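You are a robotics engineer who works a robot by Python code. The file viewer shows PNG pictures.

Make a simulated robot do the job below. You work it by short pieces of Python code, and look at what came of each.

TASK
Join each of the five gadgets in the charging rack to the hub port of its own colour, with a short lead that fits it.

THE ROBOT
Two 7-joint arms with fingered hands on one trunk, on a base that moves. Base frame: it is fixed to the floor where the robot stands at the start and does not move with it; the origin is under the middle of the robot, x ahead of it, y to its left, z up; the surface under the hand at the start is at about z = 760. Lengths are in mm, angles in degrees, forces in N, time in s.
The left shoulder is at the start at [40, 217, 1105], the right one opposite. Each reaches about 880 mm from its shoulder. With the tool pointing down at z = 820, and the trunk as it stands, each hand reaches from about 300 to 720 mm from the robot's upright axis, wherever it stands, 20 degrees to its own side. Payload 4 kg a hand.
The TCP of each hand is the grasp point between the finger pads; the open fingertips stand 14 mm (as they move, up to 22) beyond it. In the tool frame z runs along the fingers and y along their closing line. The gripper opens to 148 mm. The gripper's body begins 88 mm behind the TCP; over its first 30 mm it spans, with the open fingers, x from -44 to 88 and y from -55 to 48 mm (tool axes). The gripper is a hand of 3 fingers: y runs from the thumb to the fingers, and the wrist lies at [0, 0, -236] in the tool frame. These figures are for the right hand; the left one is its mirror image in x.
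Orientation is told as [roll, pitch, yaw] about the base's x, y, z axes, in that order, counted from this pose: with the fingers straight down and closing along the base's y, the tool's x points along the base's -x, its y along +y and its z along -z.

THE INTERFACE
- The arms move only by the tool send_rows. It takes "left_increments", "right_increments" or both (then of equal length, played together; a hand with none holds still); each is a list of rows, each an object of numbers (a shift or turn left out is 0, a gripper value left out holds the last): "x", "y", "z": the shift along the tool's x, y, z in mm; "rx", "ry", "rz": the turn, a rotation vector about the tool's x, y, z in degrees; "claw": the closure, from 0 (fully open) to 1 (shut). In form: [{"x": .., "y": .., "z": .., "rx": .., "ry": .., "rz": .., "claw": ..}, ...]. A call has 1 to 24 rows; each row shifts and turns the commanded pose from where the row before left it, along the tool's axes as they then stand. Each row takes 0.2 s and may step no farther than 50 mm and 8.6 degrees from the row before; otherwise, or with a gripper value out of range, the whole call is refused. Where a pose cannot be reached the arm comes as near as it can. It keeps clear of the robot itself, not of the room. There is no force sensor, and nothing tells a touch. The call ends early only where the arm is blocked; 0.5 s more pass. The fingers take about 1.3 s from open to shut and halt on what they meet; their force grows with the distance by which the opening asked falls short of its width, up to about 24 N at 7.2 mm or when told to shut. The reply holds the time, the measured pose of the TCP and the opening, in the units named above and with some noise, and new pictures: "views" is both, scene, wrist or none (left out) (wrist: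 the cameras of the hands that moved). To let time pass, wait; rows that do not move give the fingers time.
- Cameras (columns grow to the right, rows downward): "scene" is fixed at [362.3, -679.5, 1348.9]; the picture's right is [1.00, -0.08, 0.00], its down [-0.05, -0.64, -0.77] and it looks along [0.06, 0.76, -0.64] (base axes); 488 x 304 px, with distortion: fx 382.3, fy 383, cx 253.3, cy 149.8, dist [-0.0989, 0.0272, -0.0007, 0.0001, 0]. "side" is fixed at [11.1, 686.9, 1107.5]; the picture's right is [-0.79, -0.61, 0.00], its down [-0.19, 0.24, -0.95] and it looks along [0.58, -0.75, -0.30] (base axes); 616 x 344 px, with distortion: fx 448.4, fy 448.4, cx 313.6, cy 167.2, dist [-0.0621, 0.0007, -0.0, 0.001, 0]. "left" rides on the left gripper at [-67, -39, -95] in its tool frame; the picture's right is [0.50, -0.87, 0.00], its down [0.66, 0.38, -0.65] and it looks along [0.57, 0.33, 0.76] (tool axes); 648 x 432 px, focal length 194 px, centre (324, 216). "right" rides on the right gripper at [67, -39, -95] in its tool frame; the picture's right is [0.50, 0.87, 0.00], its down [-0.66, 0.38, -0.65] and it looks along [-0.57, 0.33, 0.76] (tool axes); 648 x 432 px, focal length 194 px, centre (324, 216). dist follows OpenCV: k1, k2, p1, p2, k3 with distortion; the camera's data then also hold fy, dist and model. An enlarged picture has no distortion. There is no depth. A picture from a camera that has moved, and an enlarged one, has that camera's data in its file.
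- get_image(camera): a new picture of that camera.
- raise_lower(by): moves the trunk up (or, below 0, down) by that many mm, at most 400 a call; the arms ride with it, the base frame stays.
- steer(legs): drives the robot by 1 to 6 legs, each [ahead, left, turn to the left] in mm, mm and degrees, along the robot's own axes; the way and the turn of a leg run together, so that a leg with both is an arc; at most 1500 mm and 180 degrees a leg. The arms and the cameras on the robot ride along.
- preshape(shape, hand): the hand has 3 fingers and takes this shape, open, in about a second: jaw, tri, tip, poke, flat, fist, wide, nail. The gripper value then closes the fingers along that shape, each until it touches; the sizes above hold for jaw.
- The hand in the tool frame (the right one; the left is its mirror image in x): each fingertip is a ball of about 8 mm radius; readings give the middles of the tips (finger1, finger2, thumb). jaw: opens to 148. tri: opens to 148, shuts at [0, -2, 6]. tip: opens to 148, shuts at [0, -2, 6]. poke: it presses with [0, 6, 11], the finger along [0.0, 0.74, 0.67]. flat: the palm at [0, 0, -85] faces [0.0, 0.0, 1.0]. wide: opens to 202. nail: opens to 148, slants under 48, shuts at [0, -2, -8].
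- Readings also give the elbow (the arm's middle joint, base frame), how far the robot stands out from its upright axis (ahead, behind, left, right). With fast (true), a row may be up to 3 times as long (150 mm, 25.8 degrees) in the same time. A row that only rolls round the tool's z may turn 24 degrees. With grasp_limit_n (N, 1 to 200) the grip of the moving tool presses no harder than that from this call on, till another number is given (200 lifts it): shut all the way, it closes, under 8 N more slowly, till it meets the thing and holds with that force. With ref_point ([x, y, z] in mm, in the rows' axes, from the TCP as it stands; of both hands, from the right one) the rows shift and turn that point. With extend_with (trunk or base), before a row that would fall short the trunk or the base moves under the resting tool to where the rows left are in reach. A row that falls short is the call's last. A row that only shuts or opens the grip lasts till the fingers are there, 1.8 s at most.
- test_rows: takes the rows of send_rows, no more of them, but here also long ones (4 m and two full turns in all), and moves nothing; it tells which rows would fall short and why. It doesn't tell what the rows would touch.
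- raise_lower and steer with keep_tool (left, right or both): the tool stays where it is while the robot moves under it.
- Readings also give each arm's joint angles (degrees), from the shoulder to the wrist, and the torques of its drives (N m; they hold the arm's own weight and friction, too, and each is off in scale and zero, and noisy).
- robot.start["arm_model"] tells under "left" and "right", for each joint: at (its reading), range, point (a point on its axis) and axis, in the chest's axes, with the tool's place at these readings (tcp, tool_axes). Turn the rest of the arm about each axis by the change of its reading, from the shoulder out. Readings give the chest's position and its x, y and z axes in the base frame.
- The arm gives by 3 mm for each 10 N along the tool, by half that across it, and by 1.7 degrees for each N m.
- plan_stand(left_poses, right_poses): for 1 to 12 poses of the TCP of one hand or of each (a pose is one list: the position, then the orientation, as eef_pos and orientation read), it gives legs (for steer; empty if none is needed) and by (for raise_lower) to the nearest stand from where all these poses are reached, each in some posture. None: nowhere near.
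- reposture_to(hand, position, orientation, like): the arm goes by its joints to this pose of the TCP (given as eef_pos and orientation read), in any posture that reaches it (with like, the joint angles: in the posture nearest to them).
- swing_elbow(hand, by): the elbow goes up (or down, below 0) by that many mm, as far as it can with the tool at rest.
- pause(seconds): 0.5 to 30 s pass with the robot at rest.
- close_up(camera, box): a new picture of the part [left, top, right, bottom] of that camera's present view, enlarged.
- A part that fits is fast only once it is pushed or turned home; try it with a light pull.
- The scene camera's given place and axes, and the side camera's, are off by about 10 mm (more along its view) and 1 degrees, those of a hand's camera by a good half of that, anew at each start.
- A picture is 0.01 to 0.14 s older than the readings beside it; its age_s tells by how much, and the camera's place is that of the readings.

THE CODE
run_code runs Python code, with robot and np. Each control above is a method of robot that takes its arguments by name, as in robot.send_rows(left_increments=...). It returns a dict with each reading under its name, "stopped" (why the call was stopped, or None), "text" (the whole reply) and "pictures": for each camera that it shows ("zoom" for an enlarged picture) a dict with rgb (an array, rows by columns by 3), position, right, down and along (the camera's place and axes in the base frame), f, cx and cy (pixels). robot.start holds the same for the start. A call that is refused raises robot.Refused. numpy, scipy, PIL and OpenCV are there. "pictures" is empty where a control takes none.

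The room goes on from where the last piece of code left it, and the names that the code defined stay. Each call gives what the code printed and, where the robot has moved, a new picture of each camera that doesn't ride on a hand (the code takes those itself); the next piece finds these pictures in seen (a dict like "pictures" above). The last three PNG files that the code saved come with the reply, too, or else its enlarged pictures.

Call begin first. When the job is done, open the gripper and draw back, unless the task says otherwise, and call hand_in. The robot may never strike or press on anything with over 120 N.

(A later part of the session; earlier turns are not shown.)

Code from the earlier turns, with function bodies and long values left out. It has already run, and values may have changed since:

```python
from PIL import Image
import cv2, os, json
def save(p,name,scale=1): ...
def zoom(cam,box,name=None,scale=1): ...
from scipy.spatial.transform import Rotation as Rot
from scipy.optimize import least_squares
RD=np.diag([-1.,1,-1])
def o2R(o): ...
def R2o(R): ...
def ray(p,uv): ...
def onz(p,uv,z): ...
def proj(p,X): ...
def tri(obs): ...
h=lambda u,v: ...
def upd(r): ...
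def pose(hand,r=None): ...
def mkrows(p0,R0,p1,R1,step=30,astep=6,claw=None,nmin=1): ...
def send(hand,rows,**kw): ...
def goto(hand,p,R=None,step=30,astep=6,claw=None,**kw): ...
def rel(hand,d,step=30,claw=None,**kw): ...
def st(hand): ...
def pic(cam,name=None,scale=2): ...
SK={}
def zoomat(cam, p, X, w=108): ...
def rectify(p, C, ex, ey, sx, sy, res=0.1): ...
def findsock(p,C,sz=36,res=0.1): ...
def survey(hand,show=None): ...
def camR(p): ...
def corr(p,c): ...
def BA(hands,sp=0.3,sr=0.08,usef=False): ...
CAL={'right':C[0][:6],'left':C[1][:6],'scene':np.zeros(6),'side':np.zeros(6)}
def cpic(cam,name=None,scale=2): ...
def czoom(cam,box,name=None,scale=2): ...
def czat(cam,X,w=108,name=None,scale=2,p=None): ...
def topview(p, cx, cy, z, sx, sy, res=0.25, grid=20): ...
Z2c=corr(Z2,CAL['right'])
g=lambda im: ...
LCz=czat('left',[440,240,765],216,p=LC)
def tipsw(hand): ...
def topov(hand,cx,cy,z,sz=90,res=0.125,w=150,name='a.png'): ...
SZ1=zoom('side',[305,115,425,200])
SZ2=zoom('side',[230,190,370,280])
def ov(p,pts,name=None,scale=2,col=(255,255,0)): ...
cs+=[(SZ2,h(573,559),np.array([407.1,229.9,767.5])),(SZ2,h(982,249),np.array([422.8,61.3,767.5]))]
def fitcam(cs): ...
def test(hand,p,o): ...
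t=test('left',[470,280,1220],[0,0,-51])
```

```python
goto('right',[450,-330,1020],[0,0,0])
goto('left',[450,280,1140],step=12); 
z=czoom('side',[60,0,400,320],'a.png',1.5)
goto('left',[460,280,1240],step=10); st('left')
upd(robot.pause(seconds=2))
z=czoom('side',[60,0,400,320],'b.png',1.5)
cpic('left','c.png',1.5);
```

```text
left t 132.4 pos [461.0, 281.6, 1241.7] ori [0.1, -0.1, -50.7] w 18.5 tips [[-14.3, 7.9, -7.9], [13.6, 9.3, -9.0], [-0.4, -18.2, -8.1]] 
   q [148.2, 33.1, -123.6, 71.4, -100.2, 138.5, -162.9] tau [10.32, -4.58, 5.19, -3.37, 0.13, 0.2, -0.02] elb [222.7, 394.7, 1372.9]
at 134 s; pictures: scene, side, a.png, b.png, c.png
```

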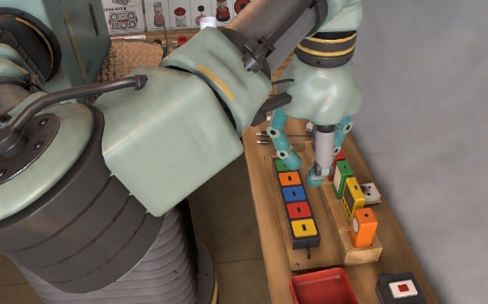

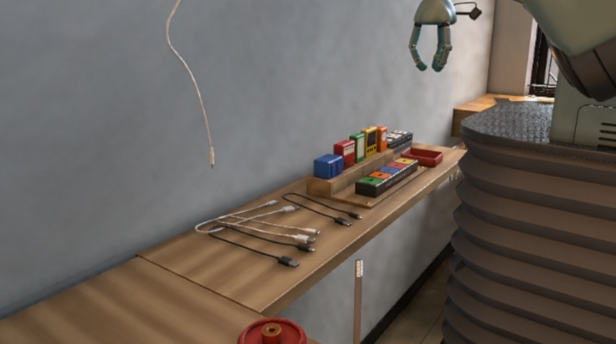

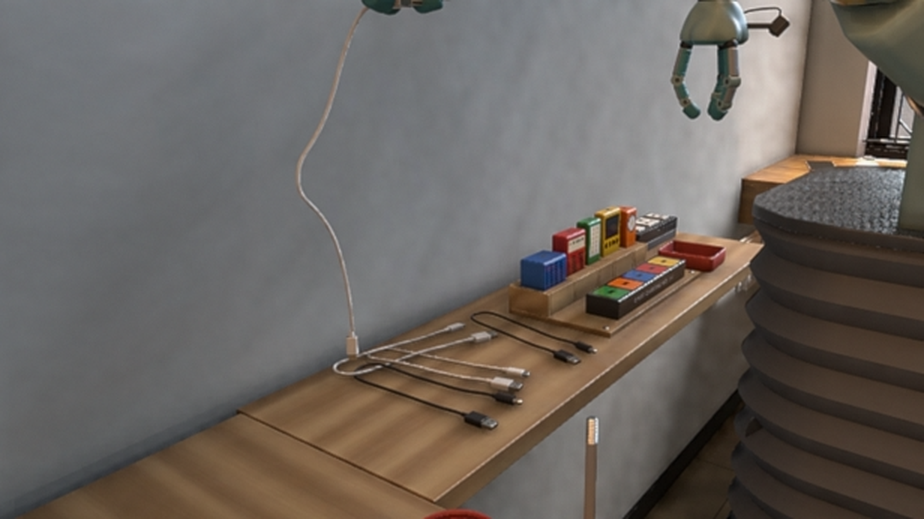

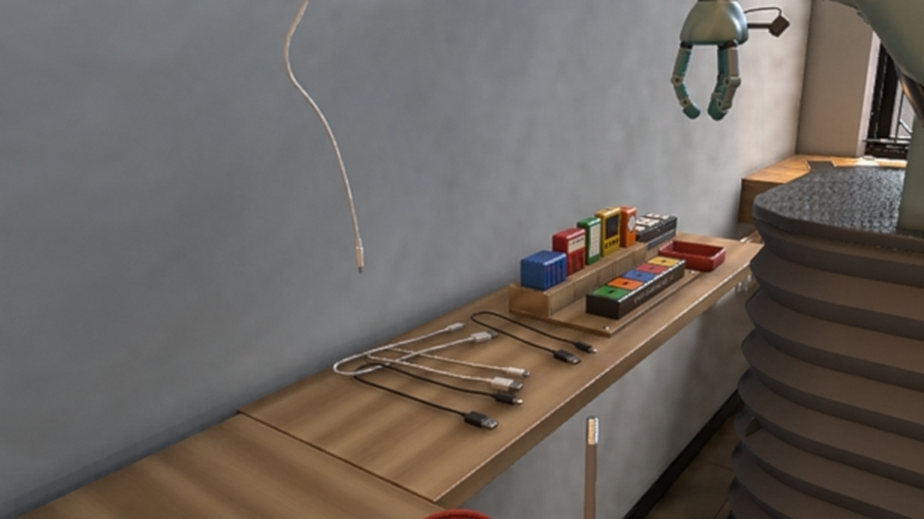

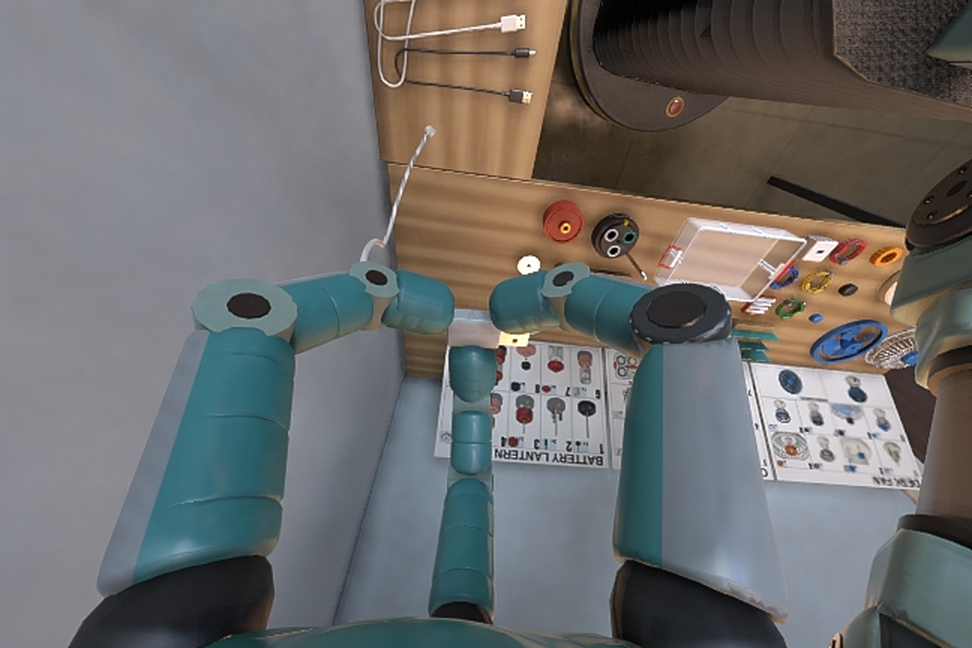

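```python
r=upd(robot.steer(legs=[[0,-150,0]])); print(r['robot x, y, heading'],r['stands out'],r['chest position']); st('left'); st('right')
for o in ([0,0,30],[0,0,100],[0,0,168]):
    tgt={30:[470,140,1240],100:[500,135,1240],168:[520,130,1240]}[o[2]]
    print(test('left',tgt,o)['text'][:80]); goto('left',tgt,o,step=10,astep=4)
st('left')
print(test('right',[480,-20,930],[25,0,0])['text'][:80])
```

```text
[1.0, -150.2, -0.1] [529.0, 276.0, 472.0, 582.0] [4.2, -152.8, 1108.7]
left t 136.3 pos [460.3, 127.4, 1240.6] ori [0.2, 0.0, -51.0] w 18.4 tips [[-13.6, 8.7, -9.4], [14.9, 9.0, -9.2], [-0.4, -18.2, -8.1]] 
   q [148.2, 33.1, -123.6, 71.4, -100.3, 138.5, -163.0] tau [10.61, -4.24, 4.82, -3.43, 0.1, 0.21, -0.05] elb [222.6, 241.9, 1372.1]
right t 136.3 pos [450.5, -485.4, 1020.6] ori [0.2, -0.1, -0.1] w 21.4 tips [[17.1, 9.2, 6.5], [-16.3, 9.6, 6.1], [-0.4, -19.3, 6.1]] 
   q [107.6, 58.0, -86.2, 104.4, -125.4, 133.3, 89.3] tau [12.96, -2.06, 6.15, -1.14, -0.16, 0.1, -0.13] elb [248.2, -663.6, 1176.6]
every row is in reach
left fingertips at the last pose, as now bent (base frame)
every row is in reach
left fingertips at the last pose, as now bent (base frame)
every row is in reach
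left fingertips at the last pose, as now bent (base frame)
left t 149.9 pos [518.9, 131.1, 1239.8] ori [0.1, 0.2, 168.0] w 18.0 tips [[-12.9, 7.6, -8.5], [14.9, 9.0, -9.2], [-0.4, -18.2, -8.1]] 
   q [137.1, 28.0, -113.7, 54.0, -119.4, 150.9, 40.0] tau [12.69, -2.49, 4.76, -2.75, 0.09, 0.19, -0.07] elb [276.8, 213.3, 1345.0]
every row is in reach
right fingertips at the last pose, as now bent (base frame
at 150 s; pictures: scene, side
```

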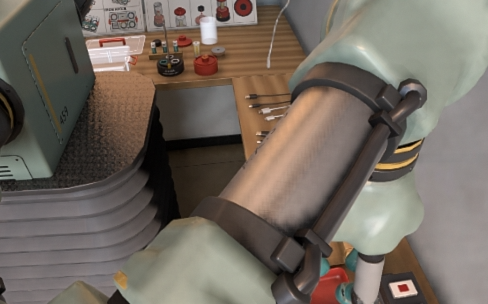

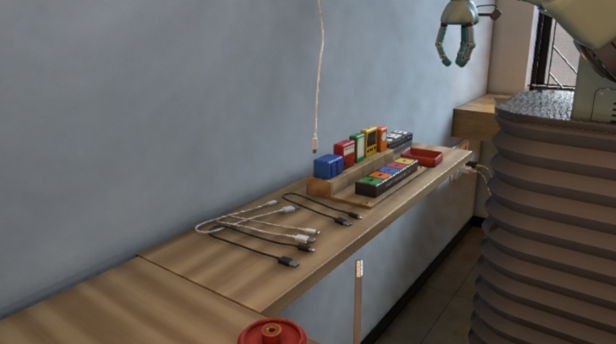

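```python
upd(robot.preshape(shape='tip',hand='right')); send('right',[{'claw':0.6}])
goto('right',[480,-230,970],[10,0,0])
def sockcheck(hand,ks):
    p=cpic(hand); out={}
    for k in ks:
        z=czat(hand,SK[k],108,p=p)
        if z is None: continue
        X,im,rc=findsock(z,SK[k])
        if X is not None: out[k]=X-SK[k]; print(k,X-SK[k],np.round(rc,1))
    return out
sockcheck('right',['hY','hB','hG','gY','gR','gB'])
goto('right',[480,-60,960],[25,0,0]); goto('right',[480,10,900],[25,0,0]); st('right')
def two(X,cams=('right','side'),ws=(120,60),name='a.png',scale=1.5):
    ps=[czat(c,X,w) for c,w in zip(cams,ws)]
    ims=[ov(p,{},None,scale) for p in ps]; H=max(i.shape[0] for i in ims)
    Image.fromarray(np.hstack([np.pad(i,((0,H-i.shape[0]),(0,0),(0,0))) for i in ims])).save(name)
    print('offsets',np.cumsum([0]+[i.shape[1] for i in ims]))
    return ps
PS=two([480,90,875],ws=(200,100))
```

```text
hY [-0.83  0.97  0.  ] [ 5.5 13.2 87.3]
hB [-0.87  0.98  0.  ] [ 5.5 13.2 87.2]
hG [-0.91  1.05  0.  ] [ 5.5 13.2 87.2]
gY [-0.8   1.16  0.  ] [ 3.4  9.6 87.1]
gR [-0.85  0.88  0.  ] [ 6.1  6.3 31. ]
gB [-0.91  0.88  0.  ] [ 3.4  9.4 87.2]
right t 161.2 pos [477.2, 8.7, 899.9] ori [25.0, -0.1, 0.0] w 60.0 tips [[33.0, 18.4, 6.5], [-32.7, 18.8, 6.6], [0.1, -38.2, 6.2]] 
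   q [76.3, 1.2, -69.2, 86.5, -133.3, 101.5, 138.9] tau [17.89, -0.1, 6.11, 1.02, -0.15, -0.26, -0.03] elb [400.4, -346.2, 1036.6]
offsets [   0  972 1896]
at 161 s; pictures: scene, side, a.png
```

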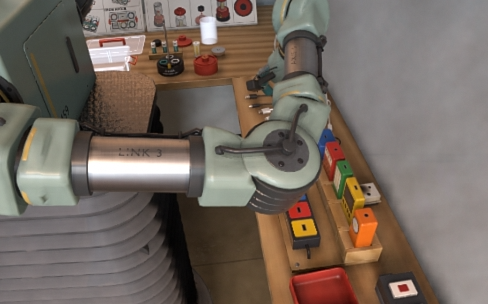

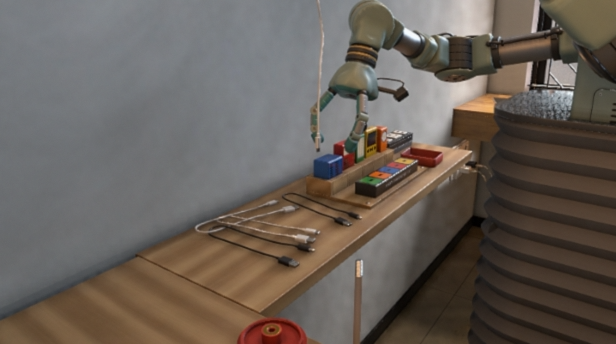

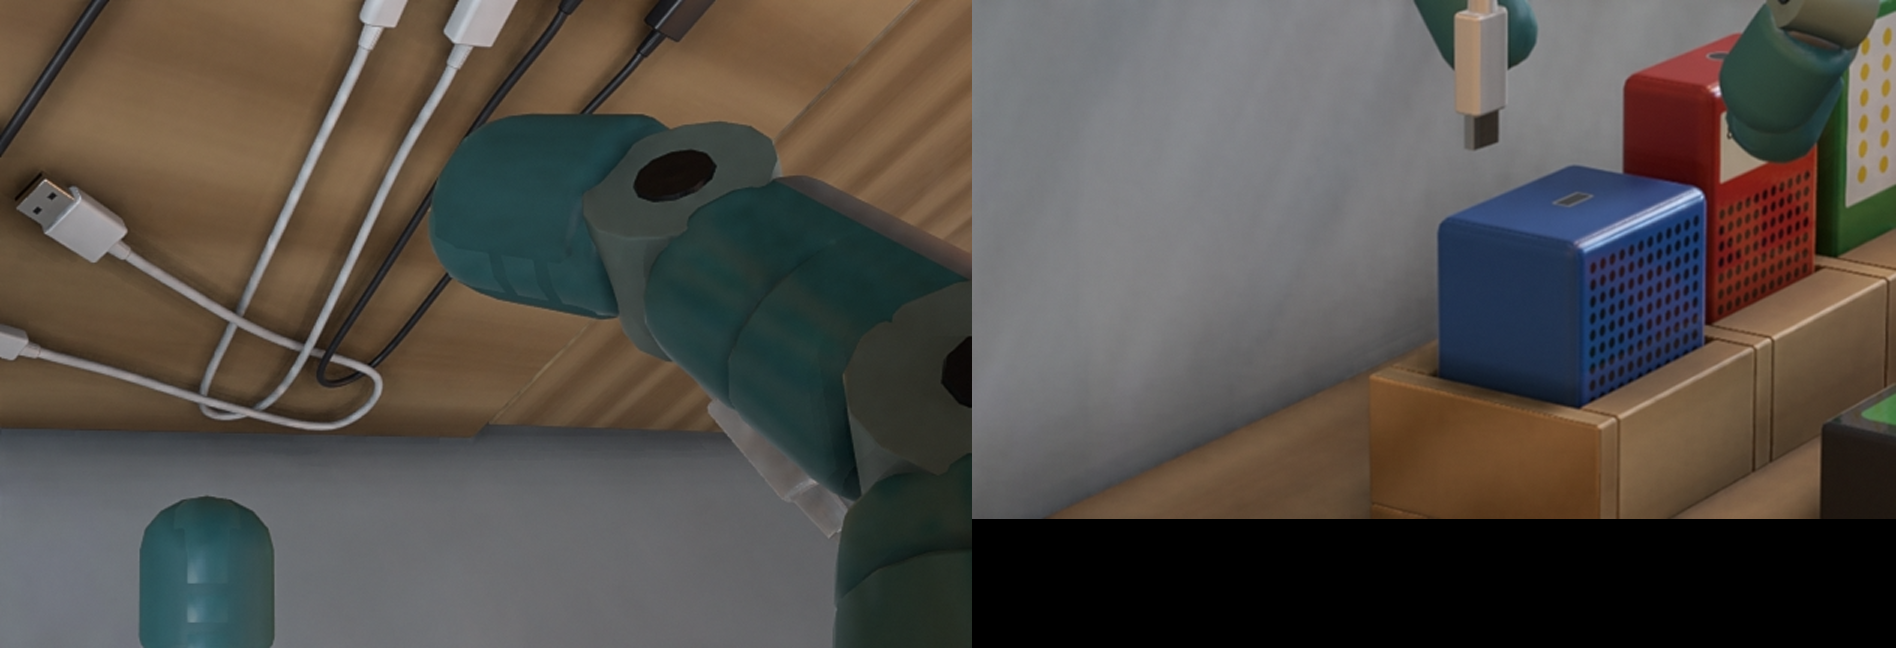

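```python
s=lambda u,v,off=0,sc=1.5:((u-off)/sc,v/sc)
X,res=tri([(PS[0],s(800,492)),(PS[1],s(1481,10,972))]); print(X,res)
goto('right',[X[0],X[1]-45,X[2]+10],[25,0,0]); st('right')
PS=two(X+[0,0,-10],cams=('right','side','left'),ws=(130,70,60),scale=1)
```

```text
[459.77 100.04 929.85] [0.04 0.04]
right t 162.3 pos [461.4, 55.3, 940.9] ori [25.0, -0.1, 0.0] w 60.0 tips [[33.0, 18.4, 6.5], [-32.7, 18.8, 6.6], [0.1, -38.2, 6.2]] 
   q [81.0, -5.9, -68.4, 81.9, -132.8, 103.6, 141.5] tau [17.02, 0.09, 6.19, 0.78, -0.12, -0.28, -0.12] elb [398.7, -304.6, 1064.7]
offsets [   0  648 1264 1912]
at 162 s; pictures: scene, side, a.png
```

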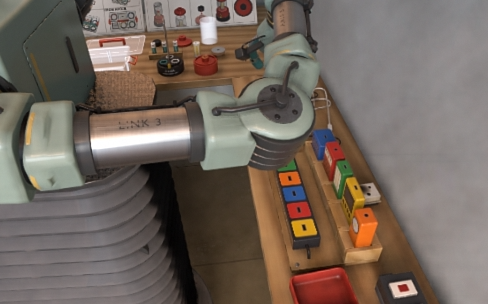

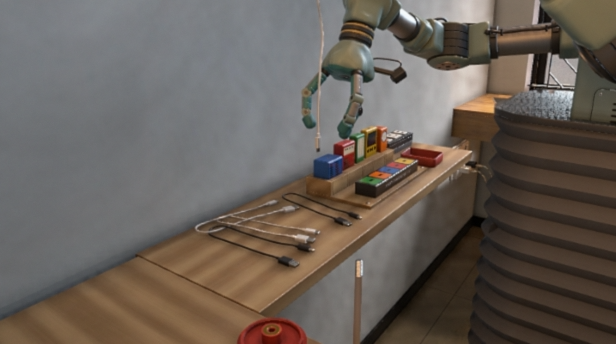

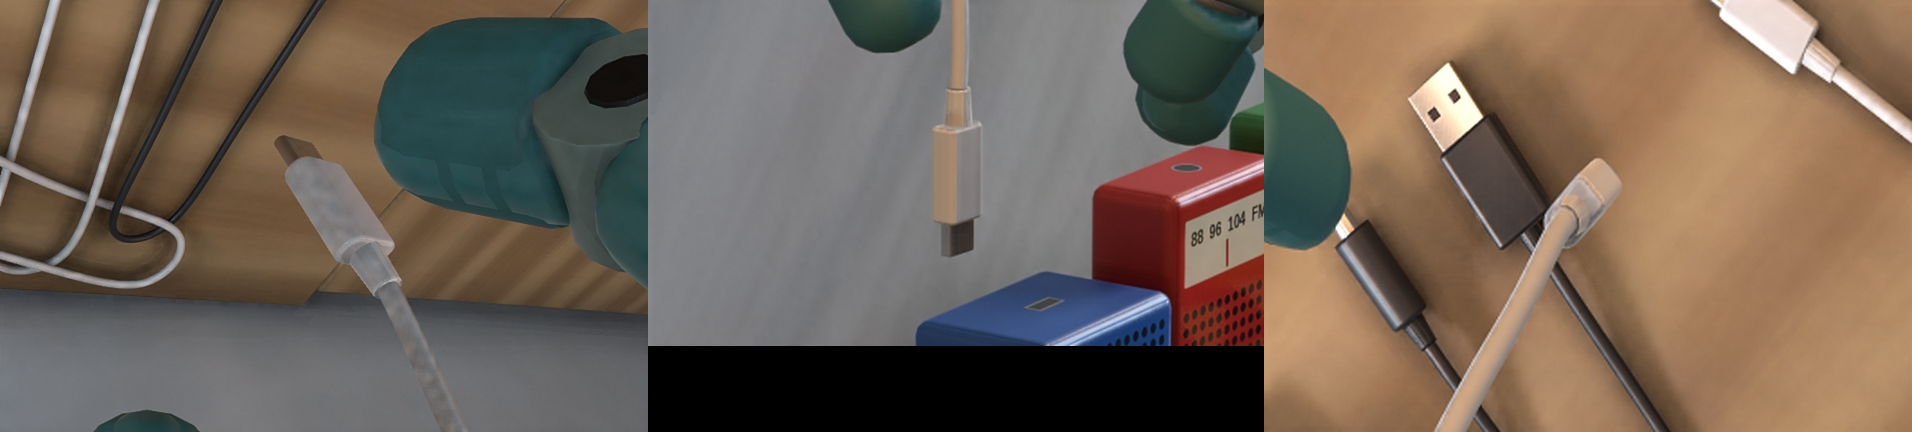

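```python
PM={'C':dict(bw=10.5,bt=6.0,bl=18.5,mw=8.3,mt=2.5,ml=6.6,rl=6.5),
    'A':dict(bw=15.0,bt=7.5,bl=20.5,mw=12.0,mt=4.5,ml=12.0,rl=7.5),
    'B':dict(bw=9.5,bt=9.5,bl=20.0,mw=5.3,mt=5.3,ml=9.5,rl=6.0)}
def plugR(axis,wang):
    z=np.asarray(axis,float)/np.linalg.norm(axis); x=np.array([np.cos(np.radians(wang)),np.sin(np.radians(wang)),0]); x=x-z*(x@z); x/=np.linalg.norm(x)
    return np.stack([x,np.cross(z,x),z],1)
def plugedges(kind):
    # plug frame: origin at the metal tip's centre, z toward the tip
    m=PM[kind];E=[]
    for w,t,z0,z1 in((m['mw'],m['mt'],-m['ml'],0),(m['bw'],m['bt'],-m['ml']-m['bl'],-m['ml'])):
        if kind=='B': c=[(w/2*np.cos(a),w/2*np.sin(a)) for a in np.arange(12)*np.pi/6]
        else: c=[(w/2,t/2),(-w/2,t/2),(-w/2,-t/2),(w/2,-t/2)]
        for i in range(len(c)):
            a,b=c[i],c[(i+1)%len(c)]
            E+=[((*a,z0),(*b,z0)),((*a,z1),(*b,z1))]
            if kind!='B' or i%3==0: E+=[((*a,z0),(*a,z1))]
    E+=[((0,0,-m['ml']-m['bl']),(0,0,-m['ml']-m['bl']-m['rl']))]
    return np.array(E,float)
def drawplug(im,p,kind,T,R,scale,col=(0,255,0)):
    E=plugedges(kind)@R.T+T
    for a,b in proj(p,E)*scale: cv2.line(im,tuple(np.round((a-0.5)*16).astype(int).tolist()),tuple(np.round((b-0.5)*16).astype(int).tolist()),col,1,cv2.LINE_AA,4)
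def showplug(ps,kind,T,R,name='a.png',scale=1):
    ims=[]
    for p in ps:
        im=ov(p,{},None,scale); drawplug(im,p,kind,T,R,scale); ims.append(im)
    H=max(i.shape[0] for i in ims)
    Image.fromarray(np.hstack([np.pad(i,((0,H-i.shape[0]),(0,0),(0,0))) for i in ims])).save(name)
T,res=tri([(PS[0],(284,141)),(PS[1],(309,254))]); print(T,res)
B,res=tri([(PS[0],(388,289)),(PS[1],(311,90))]); print(B,res,np.linalg.norm(T-B),(T-B)/np.linalg.norm(T-B))
upd(robot.pause(seconds=2))
PS2=two(X+[0,0,-10],cams=('right','side','left'),ws=(130,70,60),scale=1)
showplug(PS2,'C',T,plugR(T-B,99))
```

```text
[458.74 100.77 903.78] [0.66 0.66]
[458.17 101.36 937.02] [0.06 0.06] 33.25255494519209 [ 0.02 -0.02 -1.  ]
offsets [   0  648 1264 1912]
at 164 s; pictures: scene, side, a.png
```

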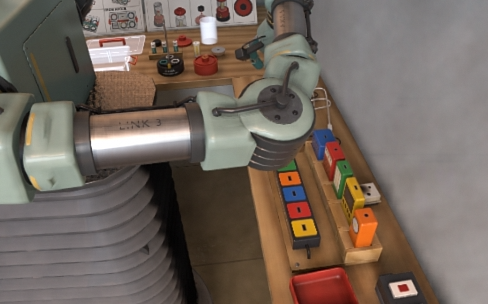

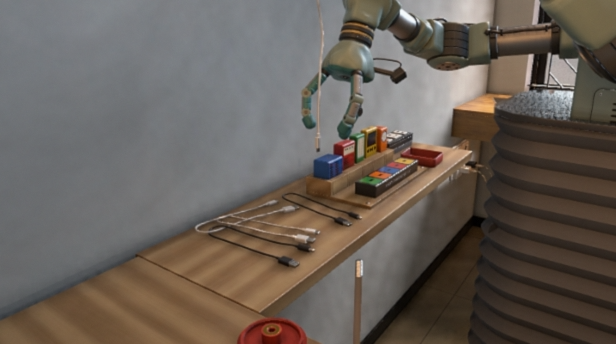

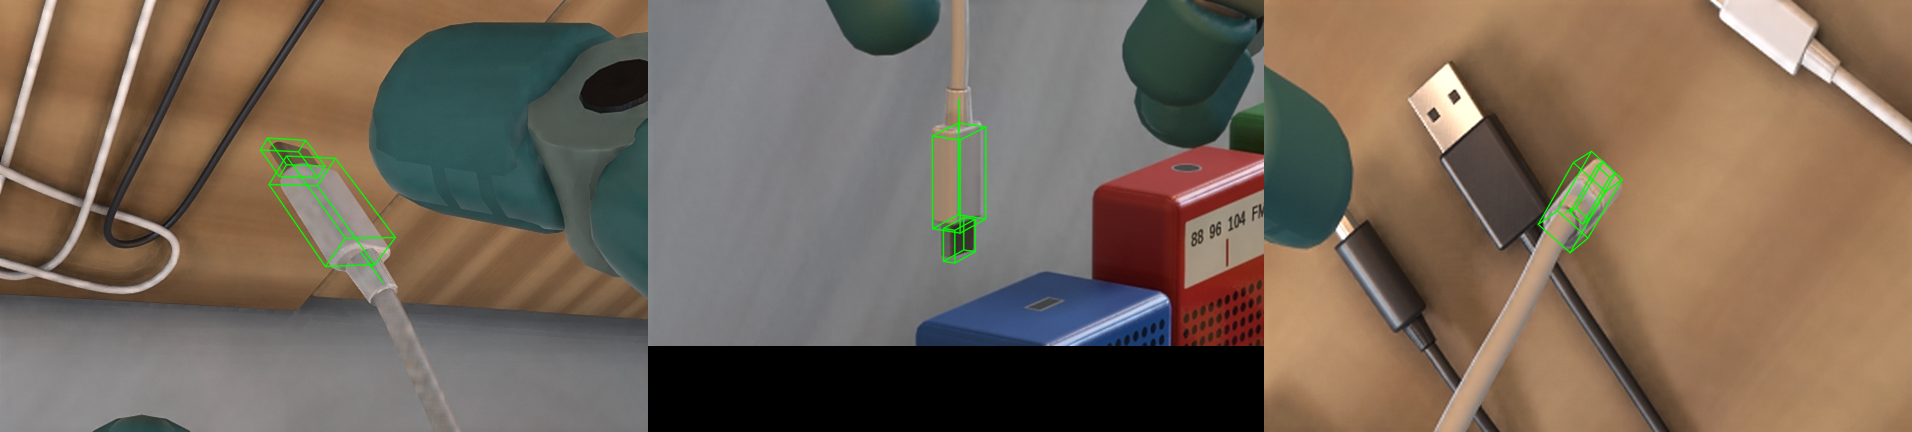

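```python
def Rz(a): return Rot.from_euler('z',a,degrees=True).as_matrix()
def Ry(a): return Rot.from_euler('y',a,degrees=True).as_matrix()
def Rx(a): return Rot.from_euler('x',a,degrees=True).as_matrix()
def leanR(dirdeg,lean,yaw):
    # vertical tool with that yaw, then leaned so that the wrist moves toward azimuth dirdeg
    ax=np.array([-np.sin(np.radians(dirdeg)),np.cos(np.radians(dirdeg)),0])
    return Rot.from_rotvec(ax*lean,degrees=True).as_matrix()@Rz(yaw)@RD
def gotoc(hand,p,R=None,tol=0.8,n=3,**kw):
    r=goto(hand,p,R,**kw)
    for i in range(n):
        if r.get('stopped') or np.linalg.norm(pose(hand)[0]-p)<tol: break
        r=goto(hand,p,R)
    return r
Rg=leanR(189,26,39); print(R2o(Rg),Rg[:,2])
T=np.array([458.7,100.8,904.5]); u=np.array([np.cos(np.radians(9)),np.sin(np.radians(9)),0])
G=T+[0,0,20]-6*Rg[:,2]+1.0*u
goto('right',[420,20,960]); print(test('right',G-55*u,Rg)['text'][:60])
goto('right',[400,30,950],Rg); goto('right',G-55*u,Rg); send('right',[{'claw':0.72}]); gotoc('right',G,Rg,step=8); st('right'); print(G)
upd(robot.pause(seconds=1))
PS=two(T+[0,0,18],cams=('right','side'),ws=(130,80))
```

```text
[-13.71 -22.31  41.72] [ 0.43  0.07 -0.9 ]
every row is in reach
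right fingertips at the last pose, as 
right t 172.5 pos [457.1, 100.9, 929.3] ori [-13.5, -22.3, 41.5] w 40.7 tips [[23.7, 14.0, 6.6], [-25.3, 13.4, 5.9], [0.3, -28.5, 5.5]] 
   q [98.9, -23.1, -91.5, 75.6, -140.3, 105.5, 117.4] tau [14.6, 2.28, 5.69, -1.16, -0.62, -0.07, -0.06] elb [358.0, -196.9, 1153.8]
[457.09 100.54 929.89]
offsets [   0  972 1896]
at 173 s; pictures: scene, side, a.png
```

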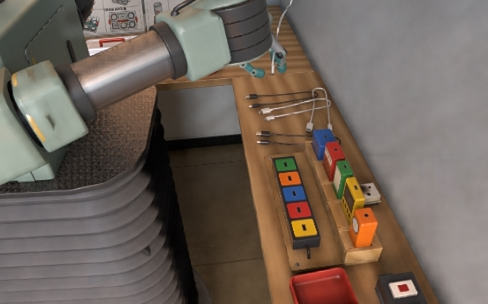

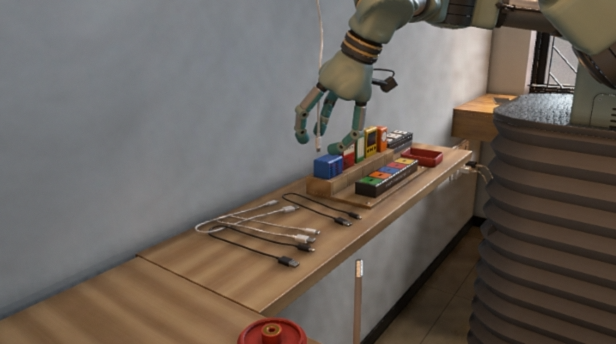

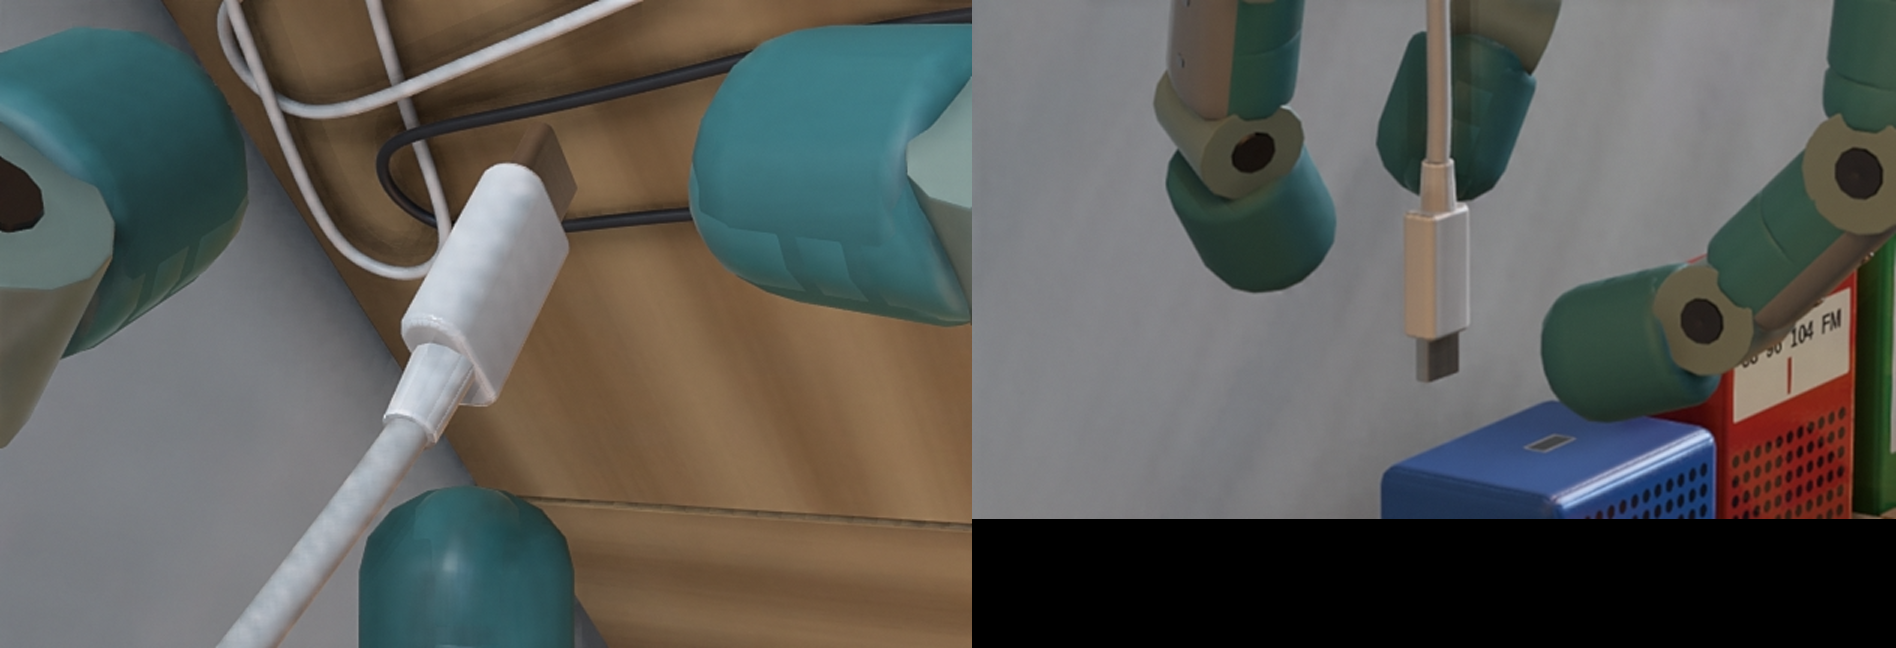

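```python
send('right',[{'claw':0.88}]); st('right')
PS=two(T+[0,0,18],cams=('right','side'),ws=(130,60),name='a.png',scale=1)
send('right',[{'claw':1.0}],grasp_limit_n=4); st('right')
PS=two(T+[0,0,18],cams=('right','side'),ws=(130,60),name='b.png',scale=1)
send('right',[{'claw':1.0},{}],grasp_limit_n=14); st('right')
PS=two(T+[0,0,18],cams=('right','side','scene'),ws=(130,60,50),name='c.png',scale=1)
```

```text
right t 175.3 pos [457.0, 101.2, 929.7] ori [-13.5, -22.3, 41.5] w 15.8 tips [[9.0, 4.6, 4.6], [-8.4, 5.4, 2.5], [-0.1, -13.6, 3.9]] 
   q [99.0, -23.2, -91.4, 75.5, -140.3, 105.5, 117.4] tau [15.29, 2.74, 5.89, -1.58, -0.49, -0.15, -0.13] elb [361.0, -198.9, 1154.6]
offsets [   0  648 1264]
right t 177.6 pos [457.0, 101.2, 929.7] ori [-13.5, -22.3, 41.5] w 0.0 tips [[5.9, 3.6, 6.9], [-5.5, 3.3, 5.2], [-0.5, -6.4, 6.7]] 
   q [99.0, -23.2, -91.4, 75.5, -140.3, 105.5, 117.4] tau [15.14, 2.82, 5.69, -1.34, -0.51, -0.12, -0.15] elb [361.0, -198.9, 1154.6]
offsets [   0  648 1264]
right t 179.0 pos [457.0, 101.2, 929.7] ori [-13.5, -22.3, 41.5] w 0.0 tips [[5.5, 4.3, 5.4], [-5.5, 3.3, 5.2], [0.1, -4.6, 6.4]] 
   q [99.0, -23.2, -91.4, 75.5, -140.3, 105.5, 117.4] tau [14.6, 2.95, 6.13, -1.29, -0.54, -0.13, -0.17] elb [361.0, -198.9, 1154.6]
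offsets [   0  648 1264 1752]
at 179 s; pictures: scene, side, a.png, b.png, c.png
```

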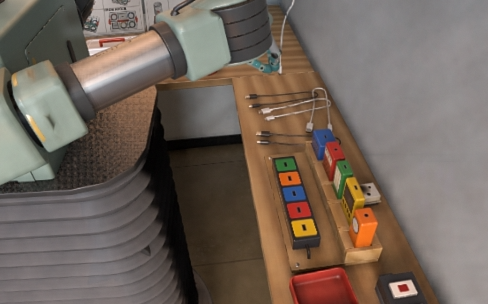

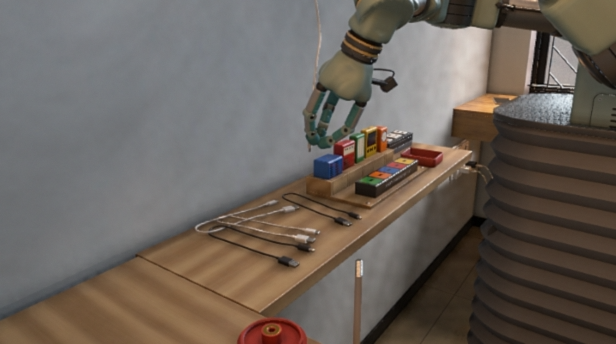

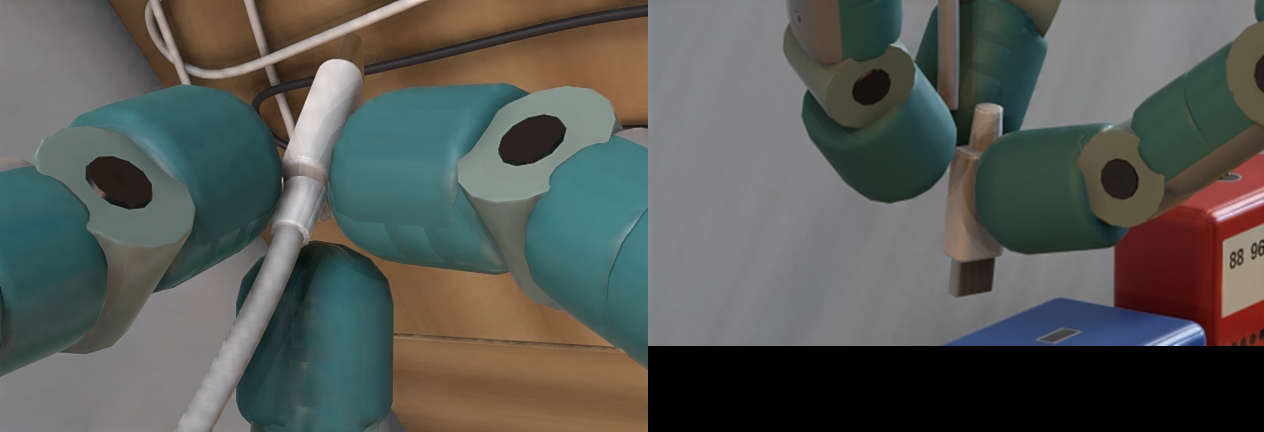

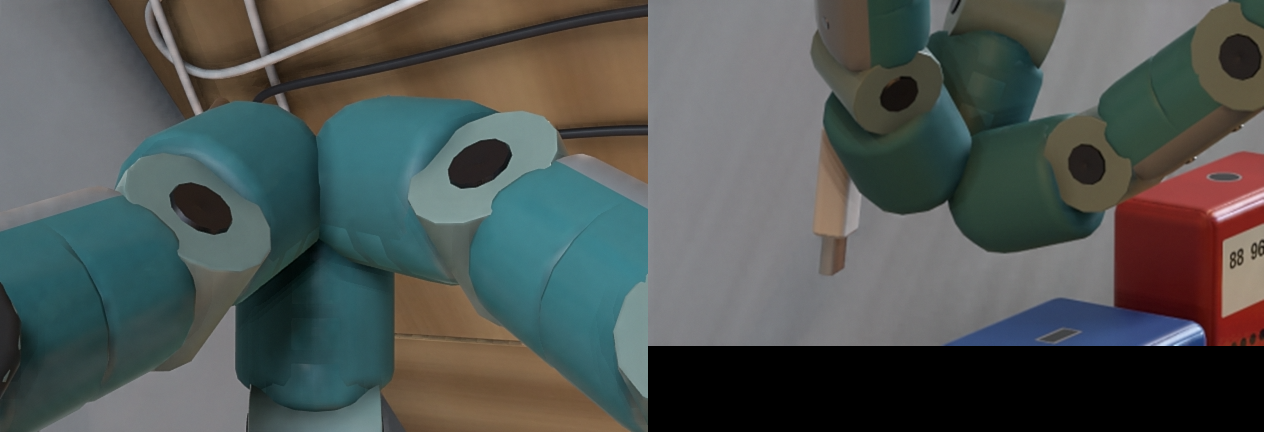

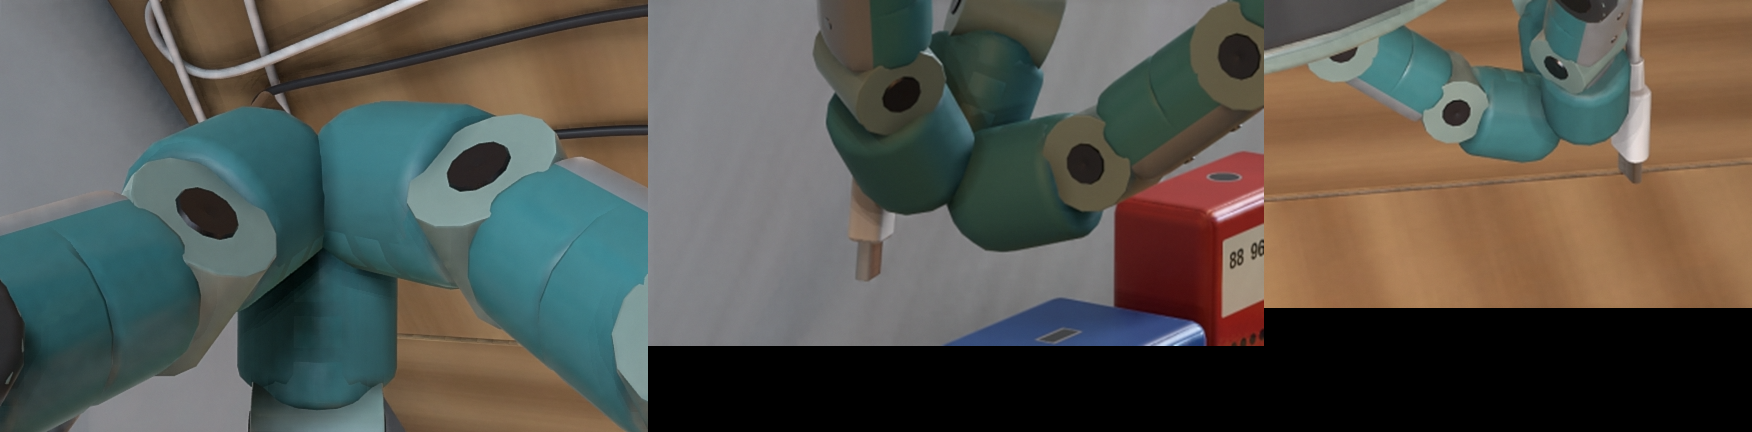

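```python
send('right',[{'claw':0.72}]); upd(robot.pause(seconds=5)); st('right')
PS=two(T+[0,0,18],cams=('right','side','scene'),ws=(130,60,50),name='a.png',scale=1)
PS3=two(T+[-15,0,70],cams=('right','side'),ws=(400,170),name='b.png',scale=1.5)
```

```text
right t 185.0 pos [457.0, 101.2, 929.7] ori [-13.5, -22.3, 41.5] w 41.5 tips [[25.6, 14.4, 5.9], [-24.6, 13.6, 5.4], [0.3, -27.9, 5.6]] 
   q [99.0, -23.2, -91.4, 75.5, -140.3, 105.5, 117.4] tau [14.56, 2.29, 5.61, -1.26, -0.56, -0.16, -0.13] elb [361.0, -198.9, 1154.6]
offsets [   0  648 1264 1752]
offsets [   0  972 1896]
at 185 s; pictures: scene, side, a.png, b.png
```

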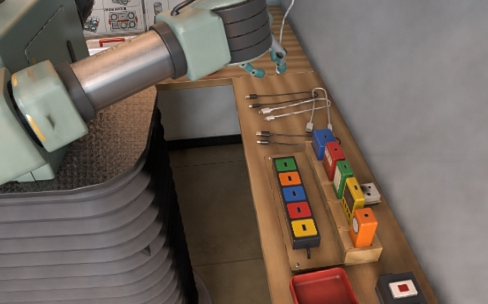

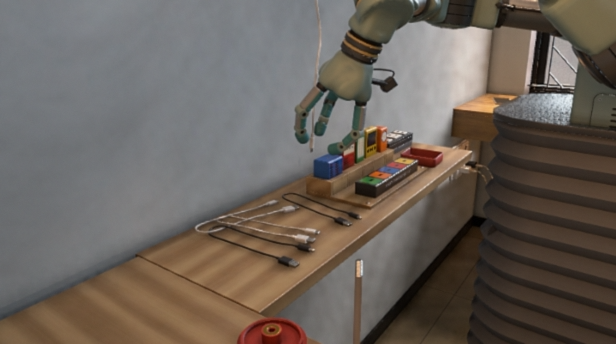

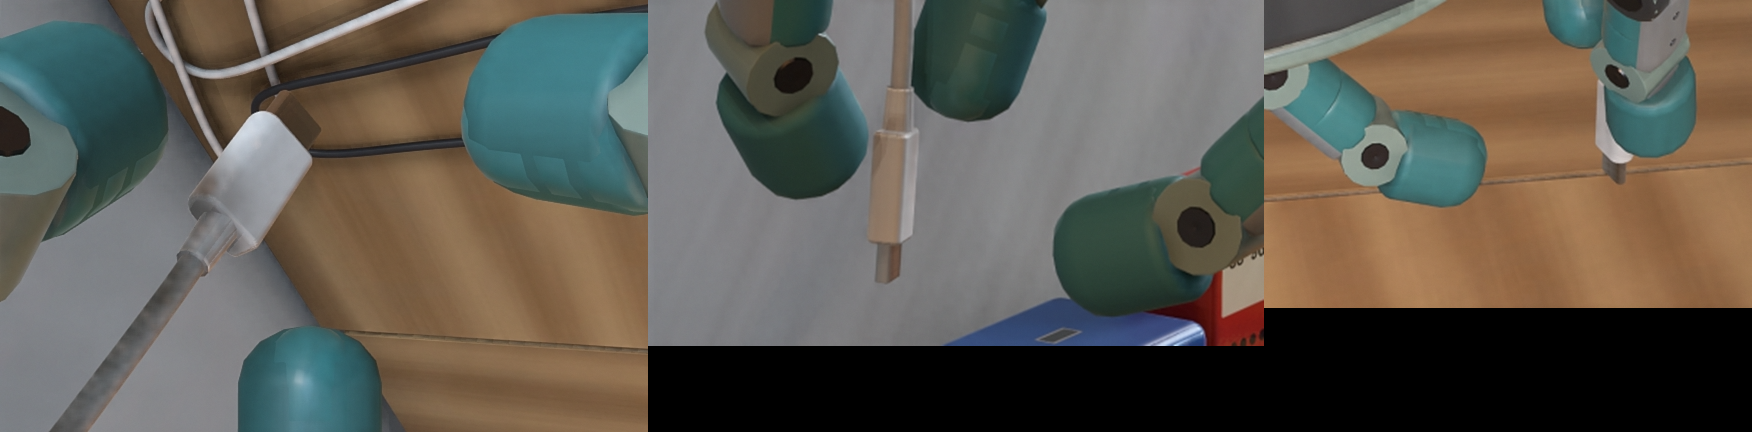

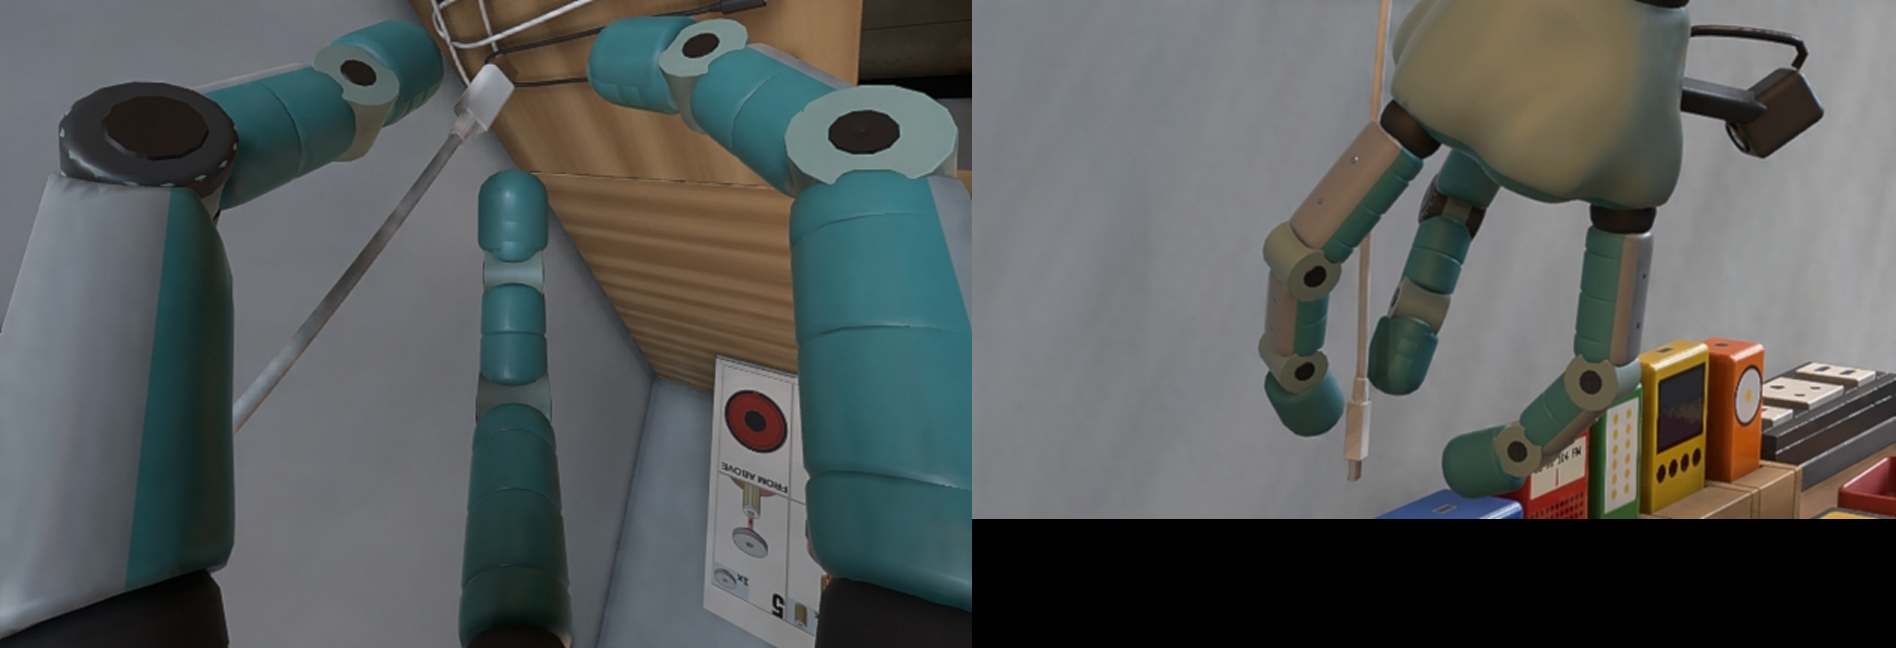

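```python
def fitplug(obs,kind):
    # obs: list of (picture, tip uv, relief-end uv)
    T,r1=tri([(p,a) for p,a,b in obs if a is not None]); B,r2=tri([(p,b) for p,a,b in obs if b is not None])
    L=np.linalg.norm(T-B); ax=(T-B)/L; print('tip',T,r1,'rear',B,r2,'len %.1f'%L,'axis',ax,'tilt %.1f'%np.degrees(np.arccos(-ax[2])))
    return T,ax
T,ax=fitplug([(PS[0],(300,110),(192,262)),(PS[1],(887-648,279),(901-648,90))],'C')
ims=[]
for wa in (115,125,135):
    row=[]
    for p in PS[:2]:
        im=ov(p,{},None,1); drawplug(im,p,'C',T,plugR(ax,wa),1); row.append(im[40:320,130:380])
    ims.append(np.hstack(row))
Image.fromarray(np.hstack(ims)).save('a.png')
```

```text
tip [472.79 101.79 901.34] [0.69 0.69] rear [472.51  98.42 933.57] [0.29 0.29] len 32.4 axis [ 0.01  0.1  -0.99] tilt 6.0
at 185 s; pictures: a.png
```

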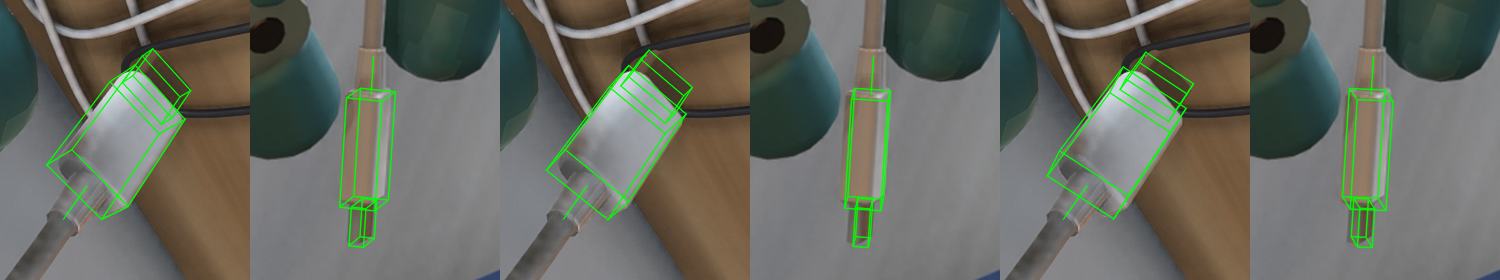

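```python
def graspR(ax,leandir,lean,yaw):
    v=np.array([0,0,-1.]); rv=np.cross(v,ax); s_=np.linalg.norm(rv); A=Rot.from_rotvec(rv/max(s_,1e-9)*np.arcsin(s_)).as_matrix()
    return A@leanR(leandir,lean,yaw)
az=lambda a:np.array([np.cos(np.radians(a)),np.sin(np.radians(a)),0])
Rg=graspR(ax,203,22,53); G=T-15.5*ax-6*Rg[:,2]-1.0*az(203)
print(G,R2o(Rg),test('right',G,Rg)['text'][:100])
gotoc('right',G,Rg,step=4,astep=2); upd(robot.pause(seconds=1)); st('right')
send('right',[{'claw':0.76},{'claw':0.79},{'claw':0.82}]); upd(robot.pause(seconds=1)); st('right')
PS=two(T+[0,0,18],cams=('right','side','scene'),ws=(130,60,50),name='a.png',scale=1)
```

```text
[471.46  99.12 922.18] [ -8.11 -24.08  53.7 ] every row is in reach
right fingertips at the last pose, as now bent (base frame): [[449.0, 90.0, 90
right t 189.9 pos [470.0, 100.7, 922.7] ori [-8.0, -24.3, 53.7] w 41.5 tips [[25.6, 14.4, 5.9], [-24.6, 13.6, 5.4], [0.3, -27.9, 5.6]] 
   q [94.0, -16.1, -88.0, 80.0, -137.9, 95.2, 107.3] tau [15.75, 1.41, 6.8, -0.97, -0.52, -0.23, -0.16] elb [381.9, -239.1, 1129.8]
right t 192.6 pos [470.0, 100.7, 922.7] ori [-8.0, -24.3, 53.6] w 26.6 tips [[17.6, 10.8, 6.0], [-18.0, 11.2, 6.2], [0.6, -20.7, 6.0]] 
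   q [94.0, -16.1, -88.0, 80.0, -137.9, 95.2, 107.3] tau [16.33, 1.73, 6.23, -0.74, -0.53, -0.24, -0.18] elb [381.9, -239.1, 1129.8]
offsets [   0  648 1264 1752]
at 193 s; pictures: scene, side, a.png
```

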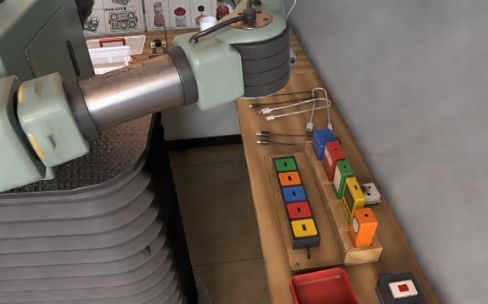

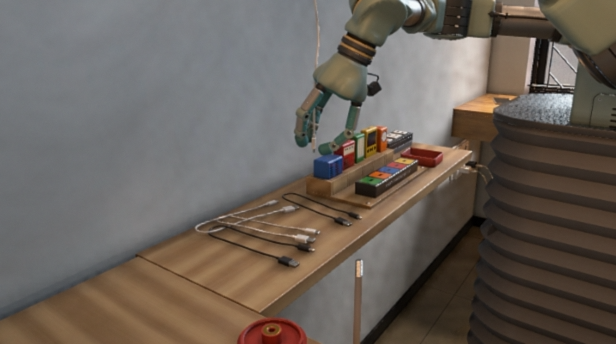

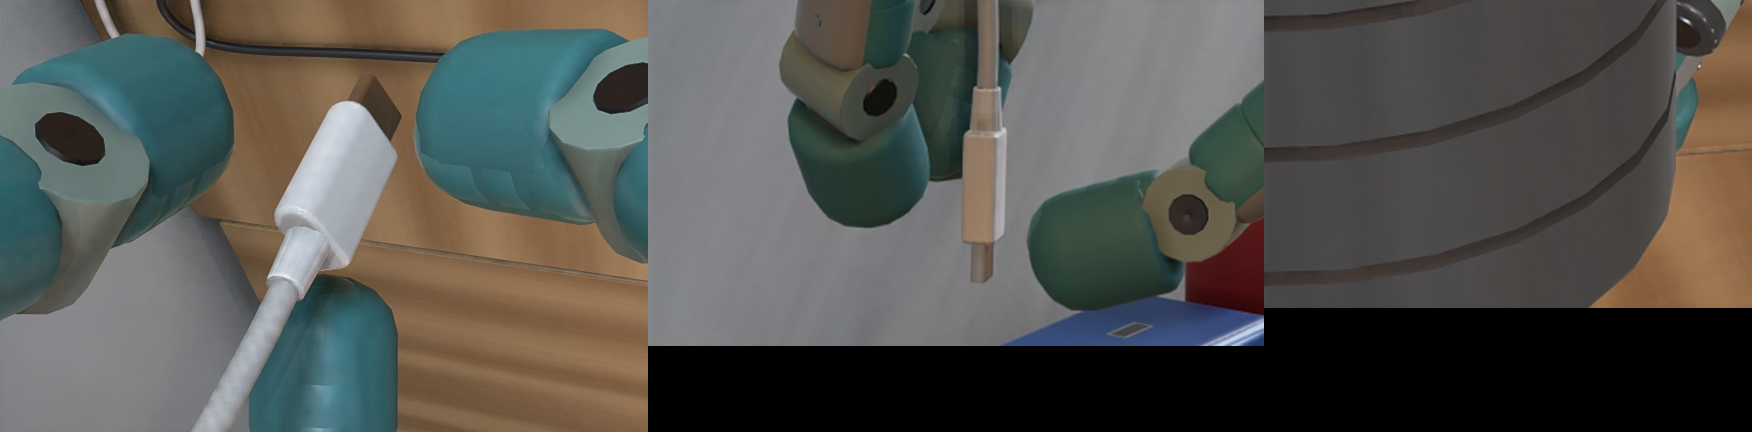

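```python
rel('right',[0,0,1.0])
send('right',[{'claw':1.0}],grasp_limit_n=3); st('right')
PS=two(T+[0,0,18],cams=('right','side'),ws=(130,60),name='a.png',scale=1)
upd(robot.pause(seconds=1.5)); st('right')
PS=two(T+[0,0,18],cams=('right','side'),ws=(130,60),name='b.png',scale=1)
```

```text
right t 194.3 pos [470.0, 100.7, 922.7] ori [-8.0, -24.2, 53.7] w 7.7 tips [[8.7, 5.4, 6.3], [-10.9, 5.8, 6.4], [0.0, -11.4, 6.0]] 
   q [94.0, -16.1, -88.0, 80.0, -137.9, 95.2, 107.3] tau [16.08, 1.46, 6.17, -0.7, -0.48, -0.23, -0.12] elb [381.9, -239.1, 1129.8]
offsets [   0  648 1264]
right t 195.8 pos [470.0, 100.7, 922.7] ori [-8.1, -24.3, 53.7] w 7.7 tips [[8.7, 5.4, 6.3], [-10.9, 5.8, 6.4], [0.0, -11.4, 6.0]] 
   q [94.0, -16.1, -88.0, 80.0, -137.9, 95.2, 107.3] tau [16.47, 1.84, 5.95, -0.73, -0.47, -0.26, -0.1] elb [381.9, -239.1, 1129.8]
offsets [   0  648 1264]
at 196 s; pictures: scene, side, a.png, b.png
```

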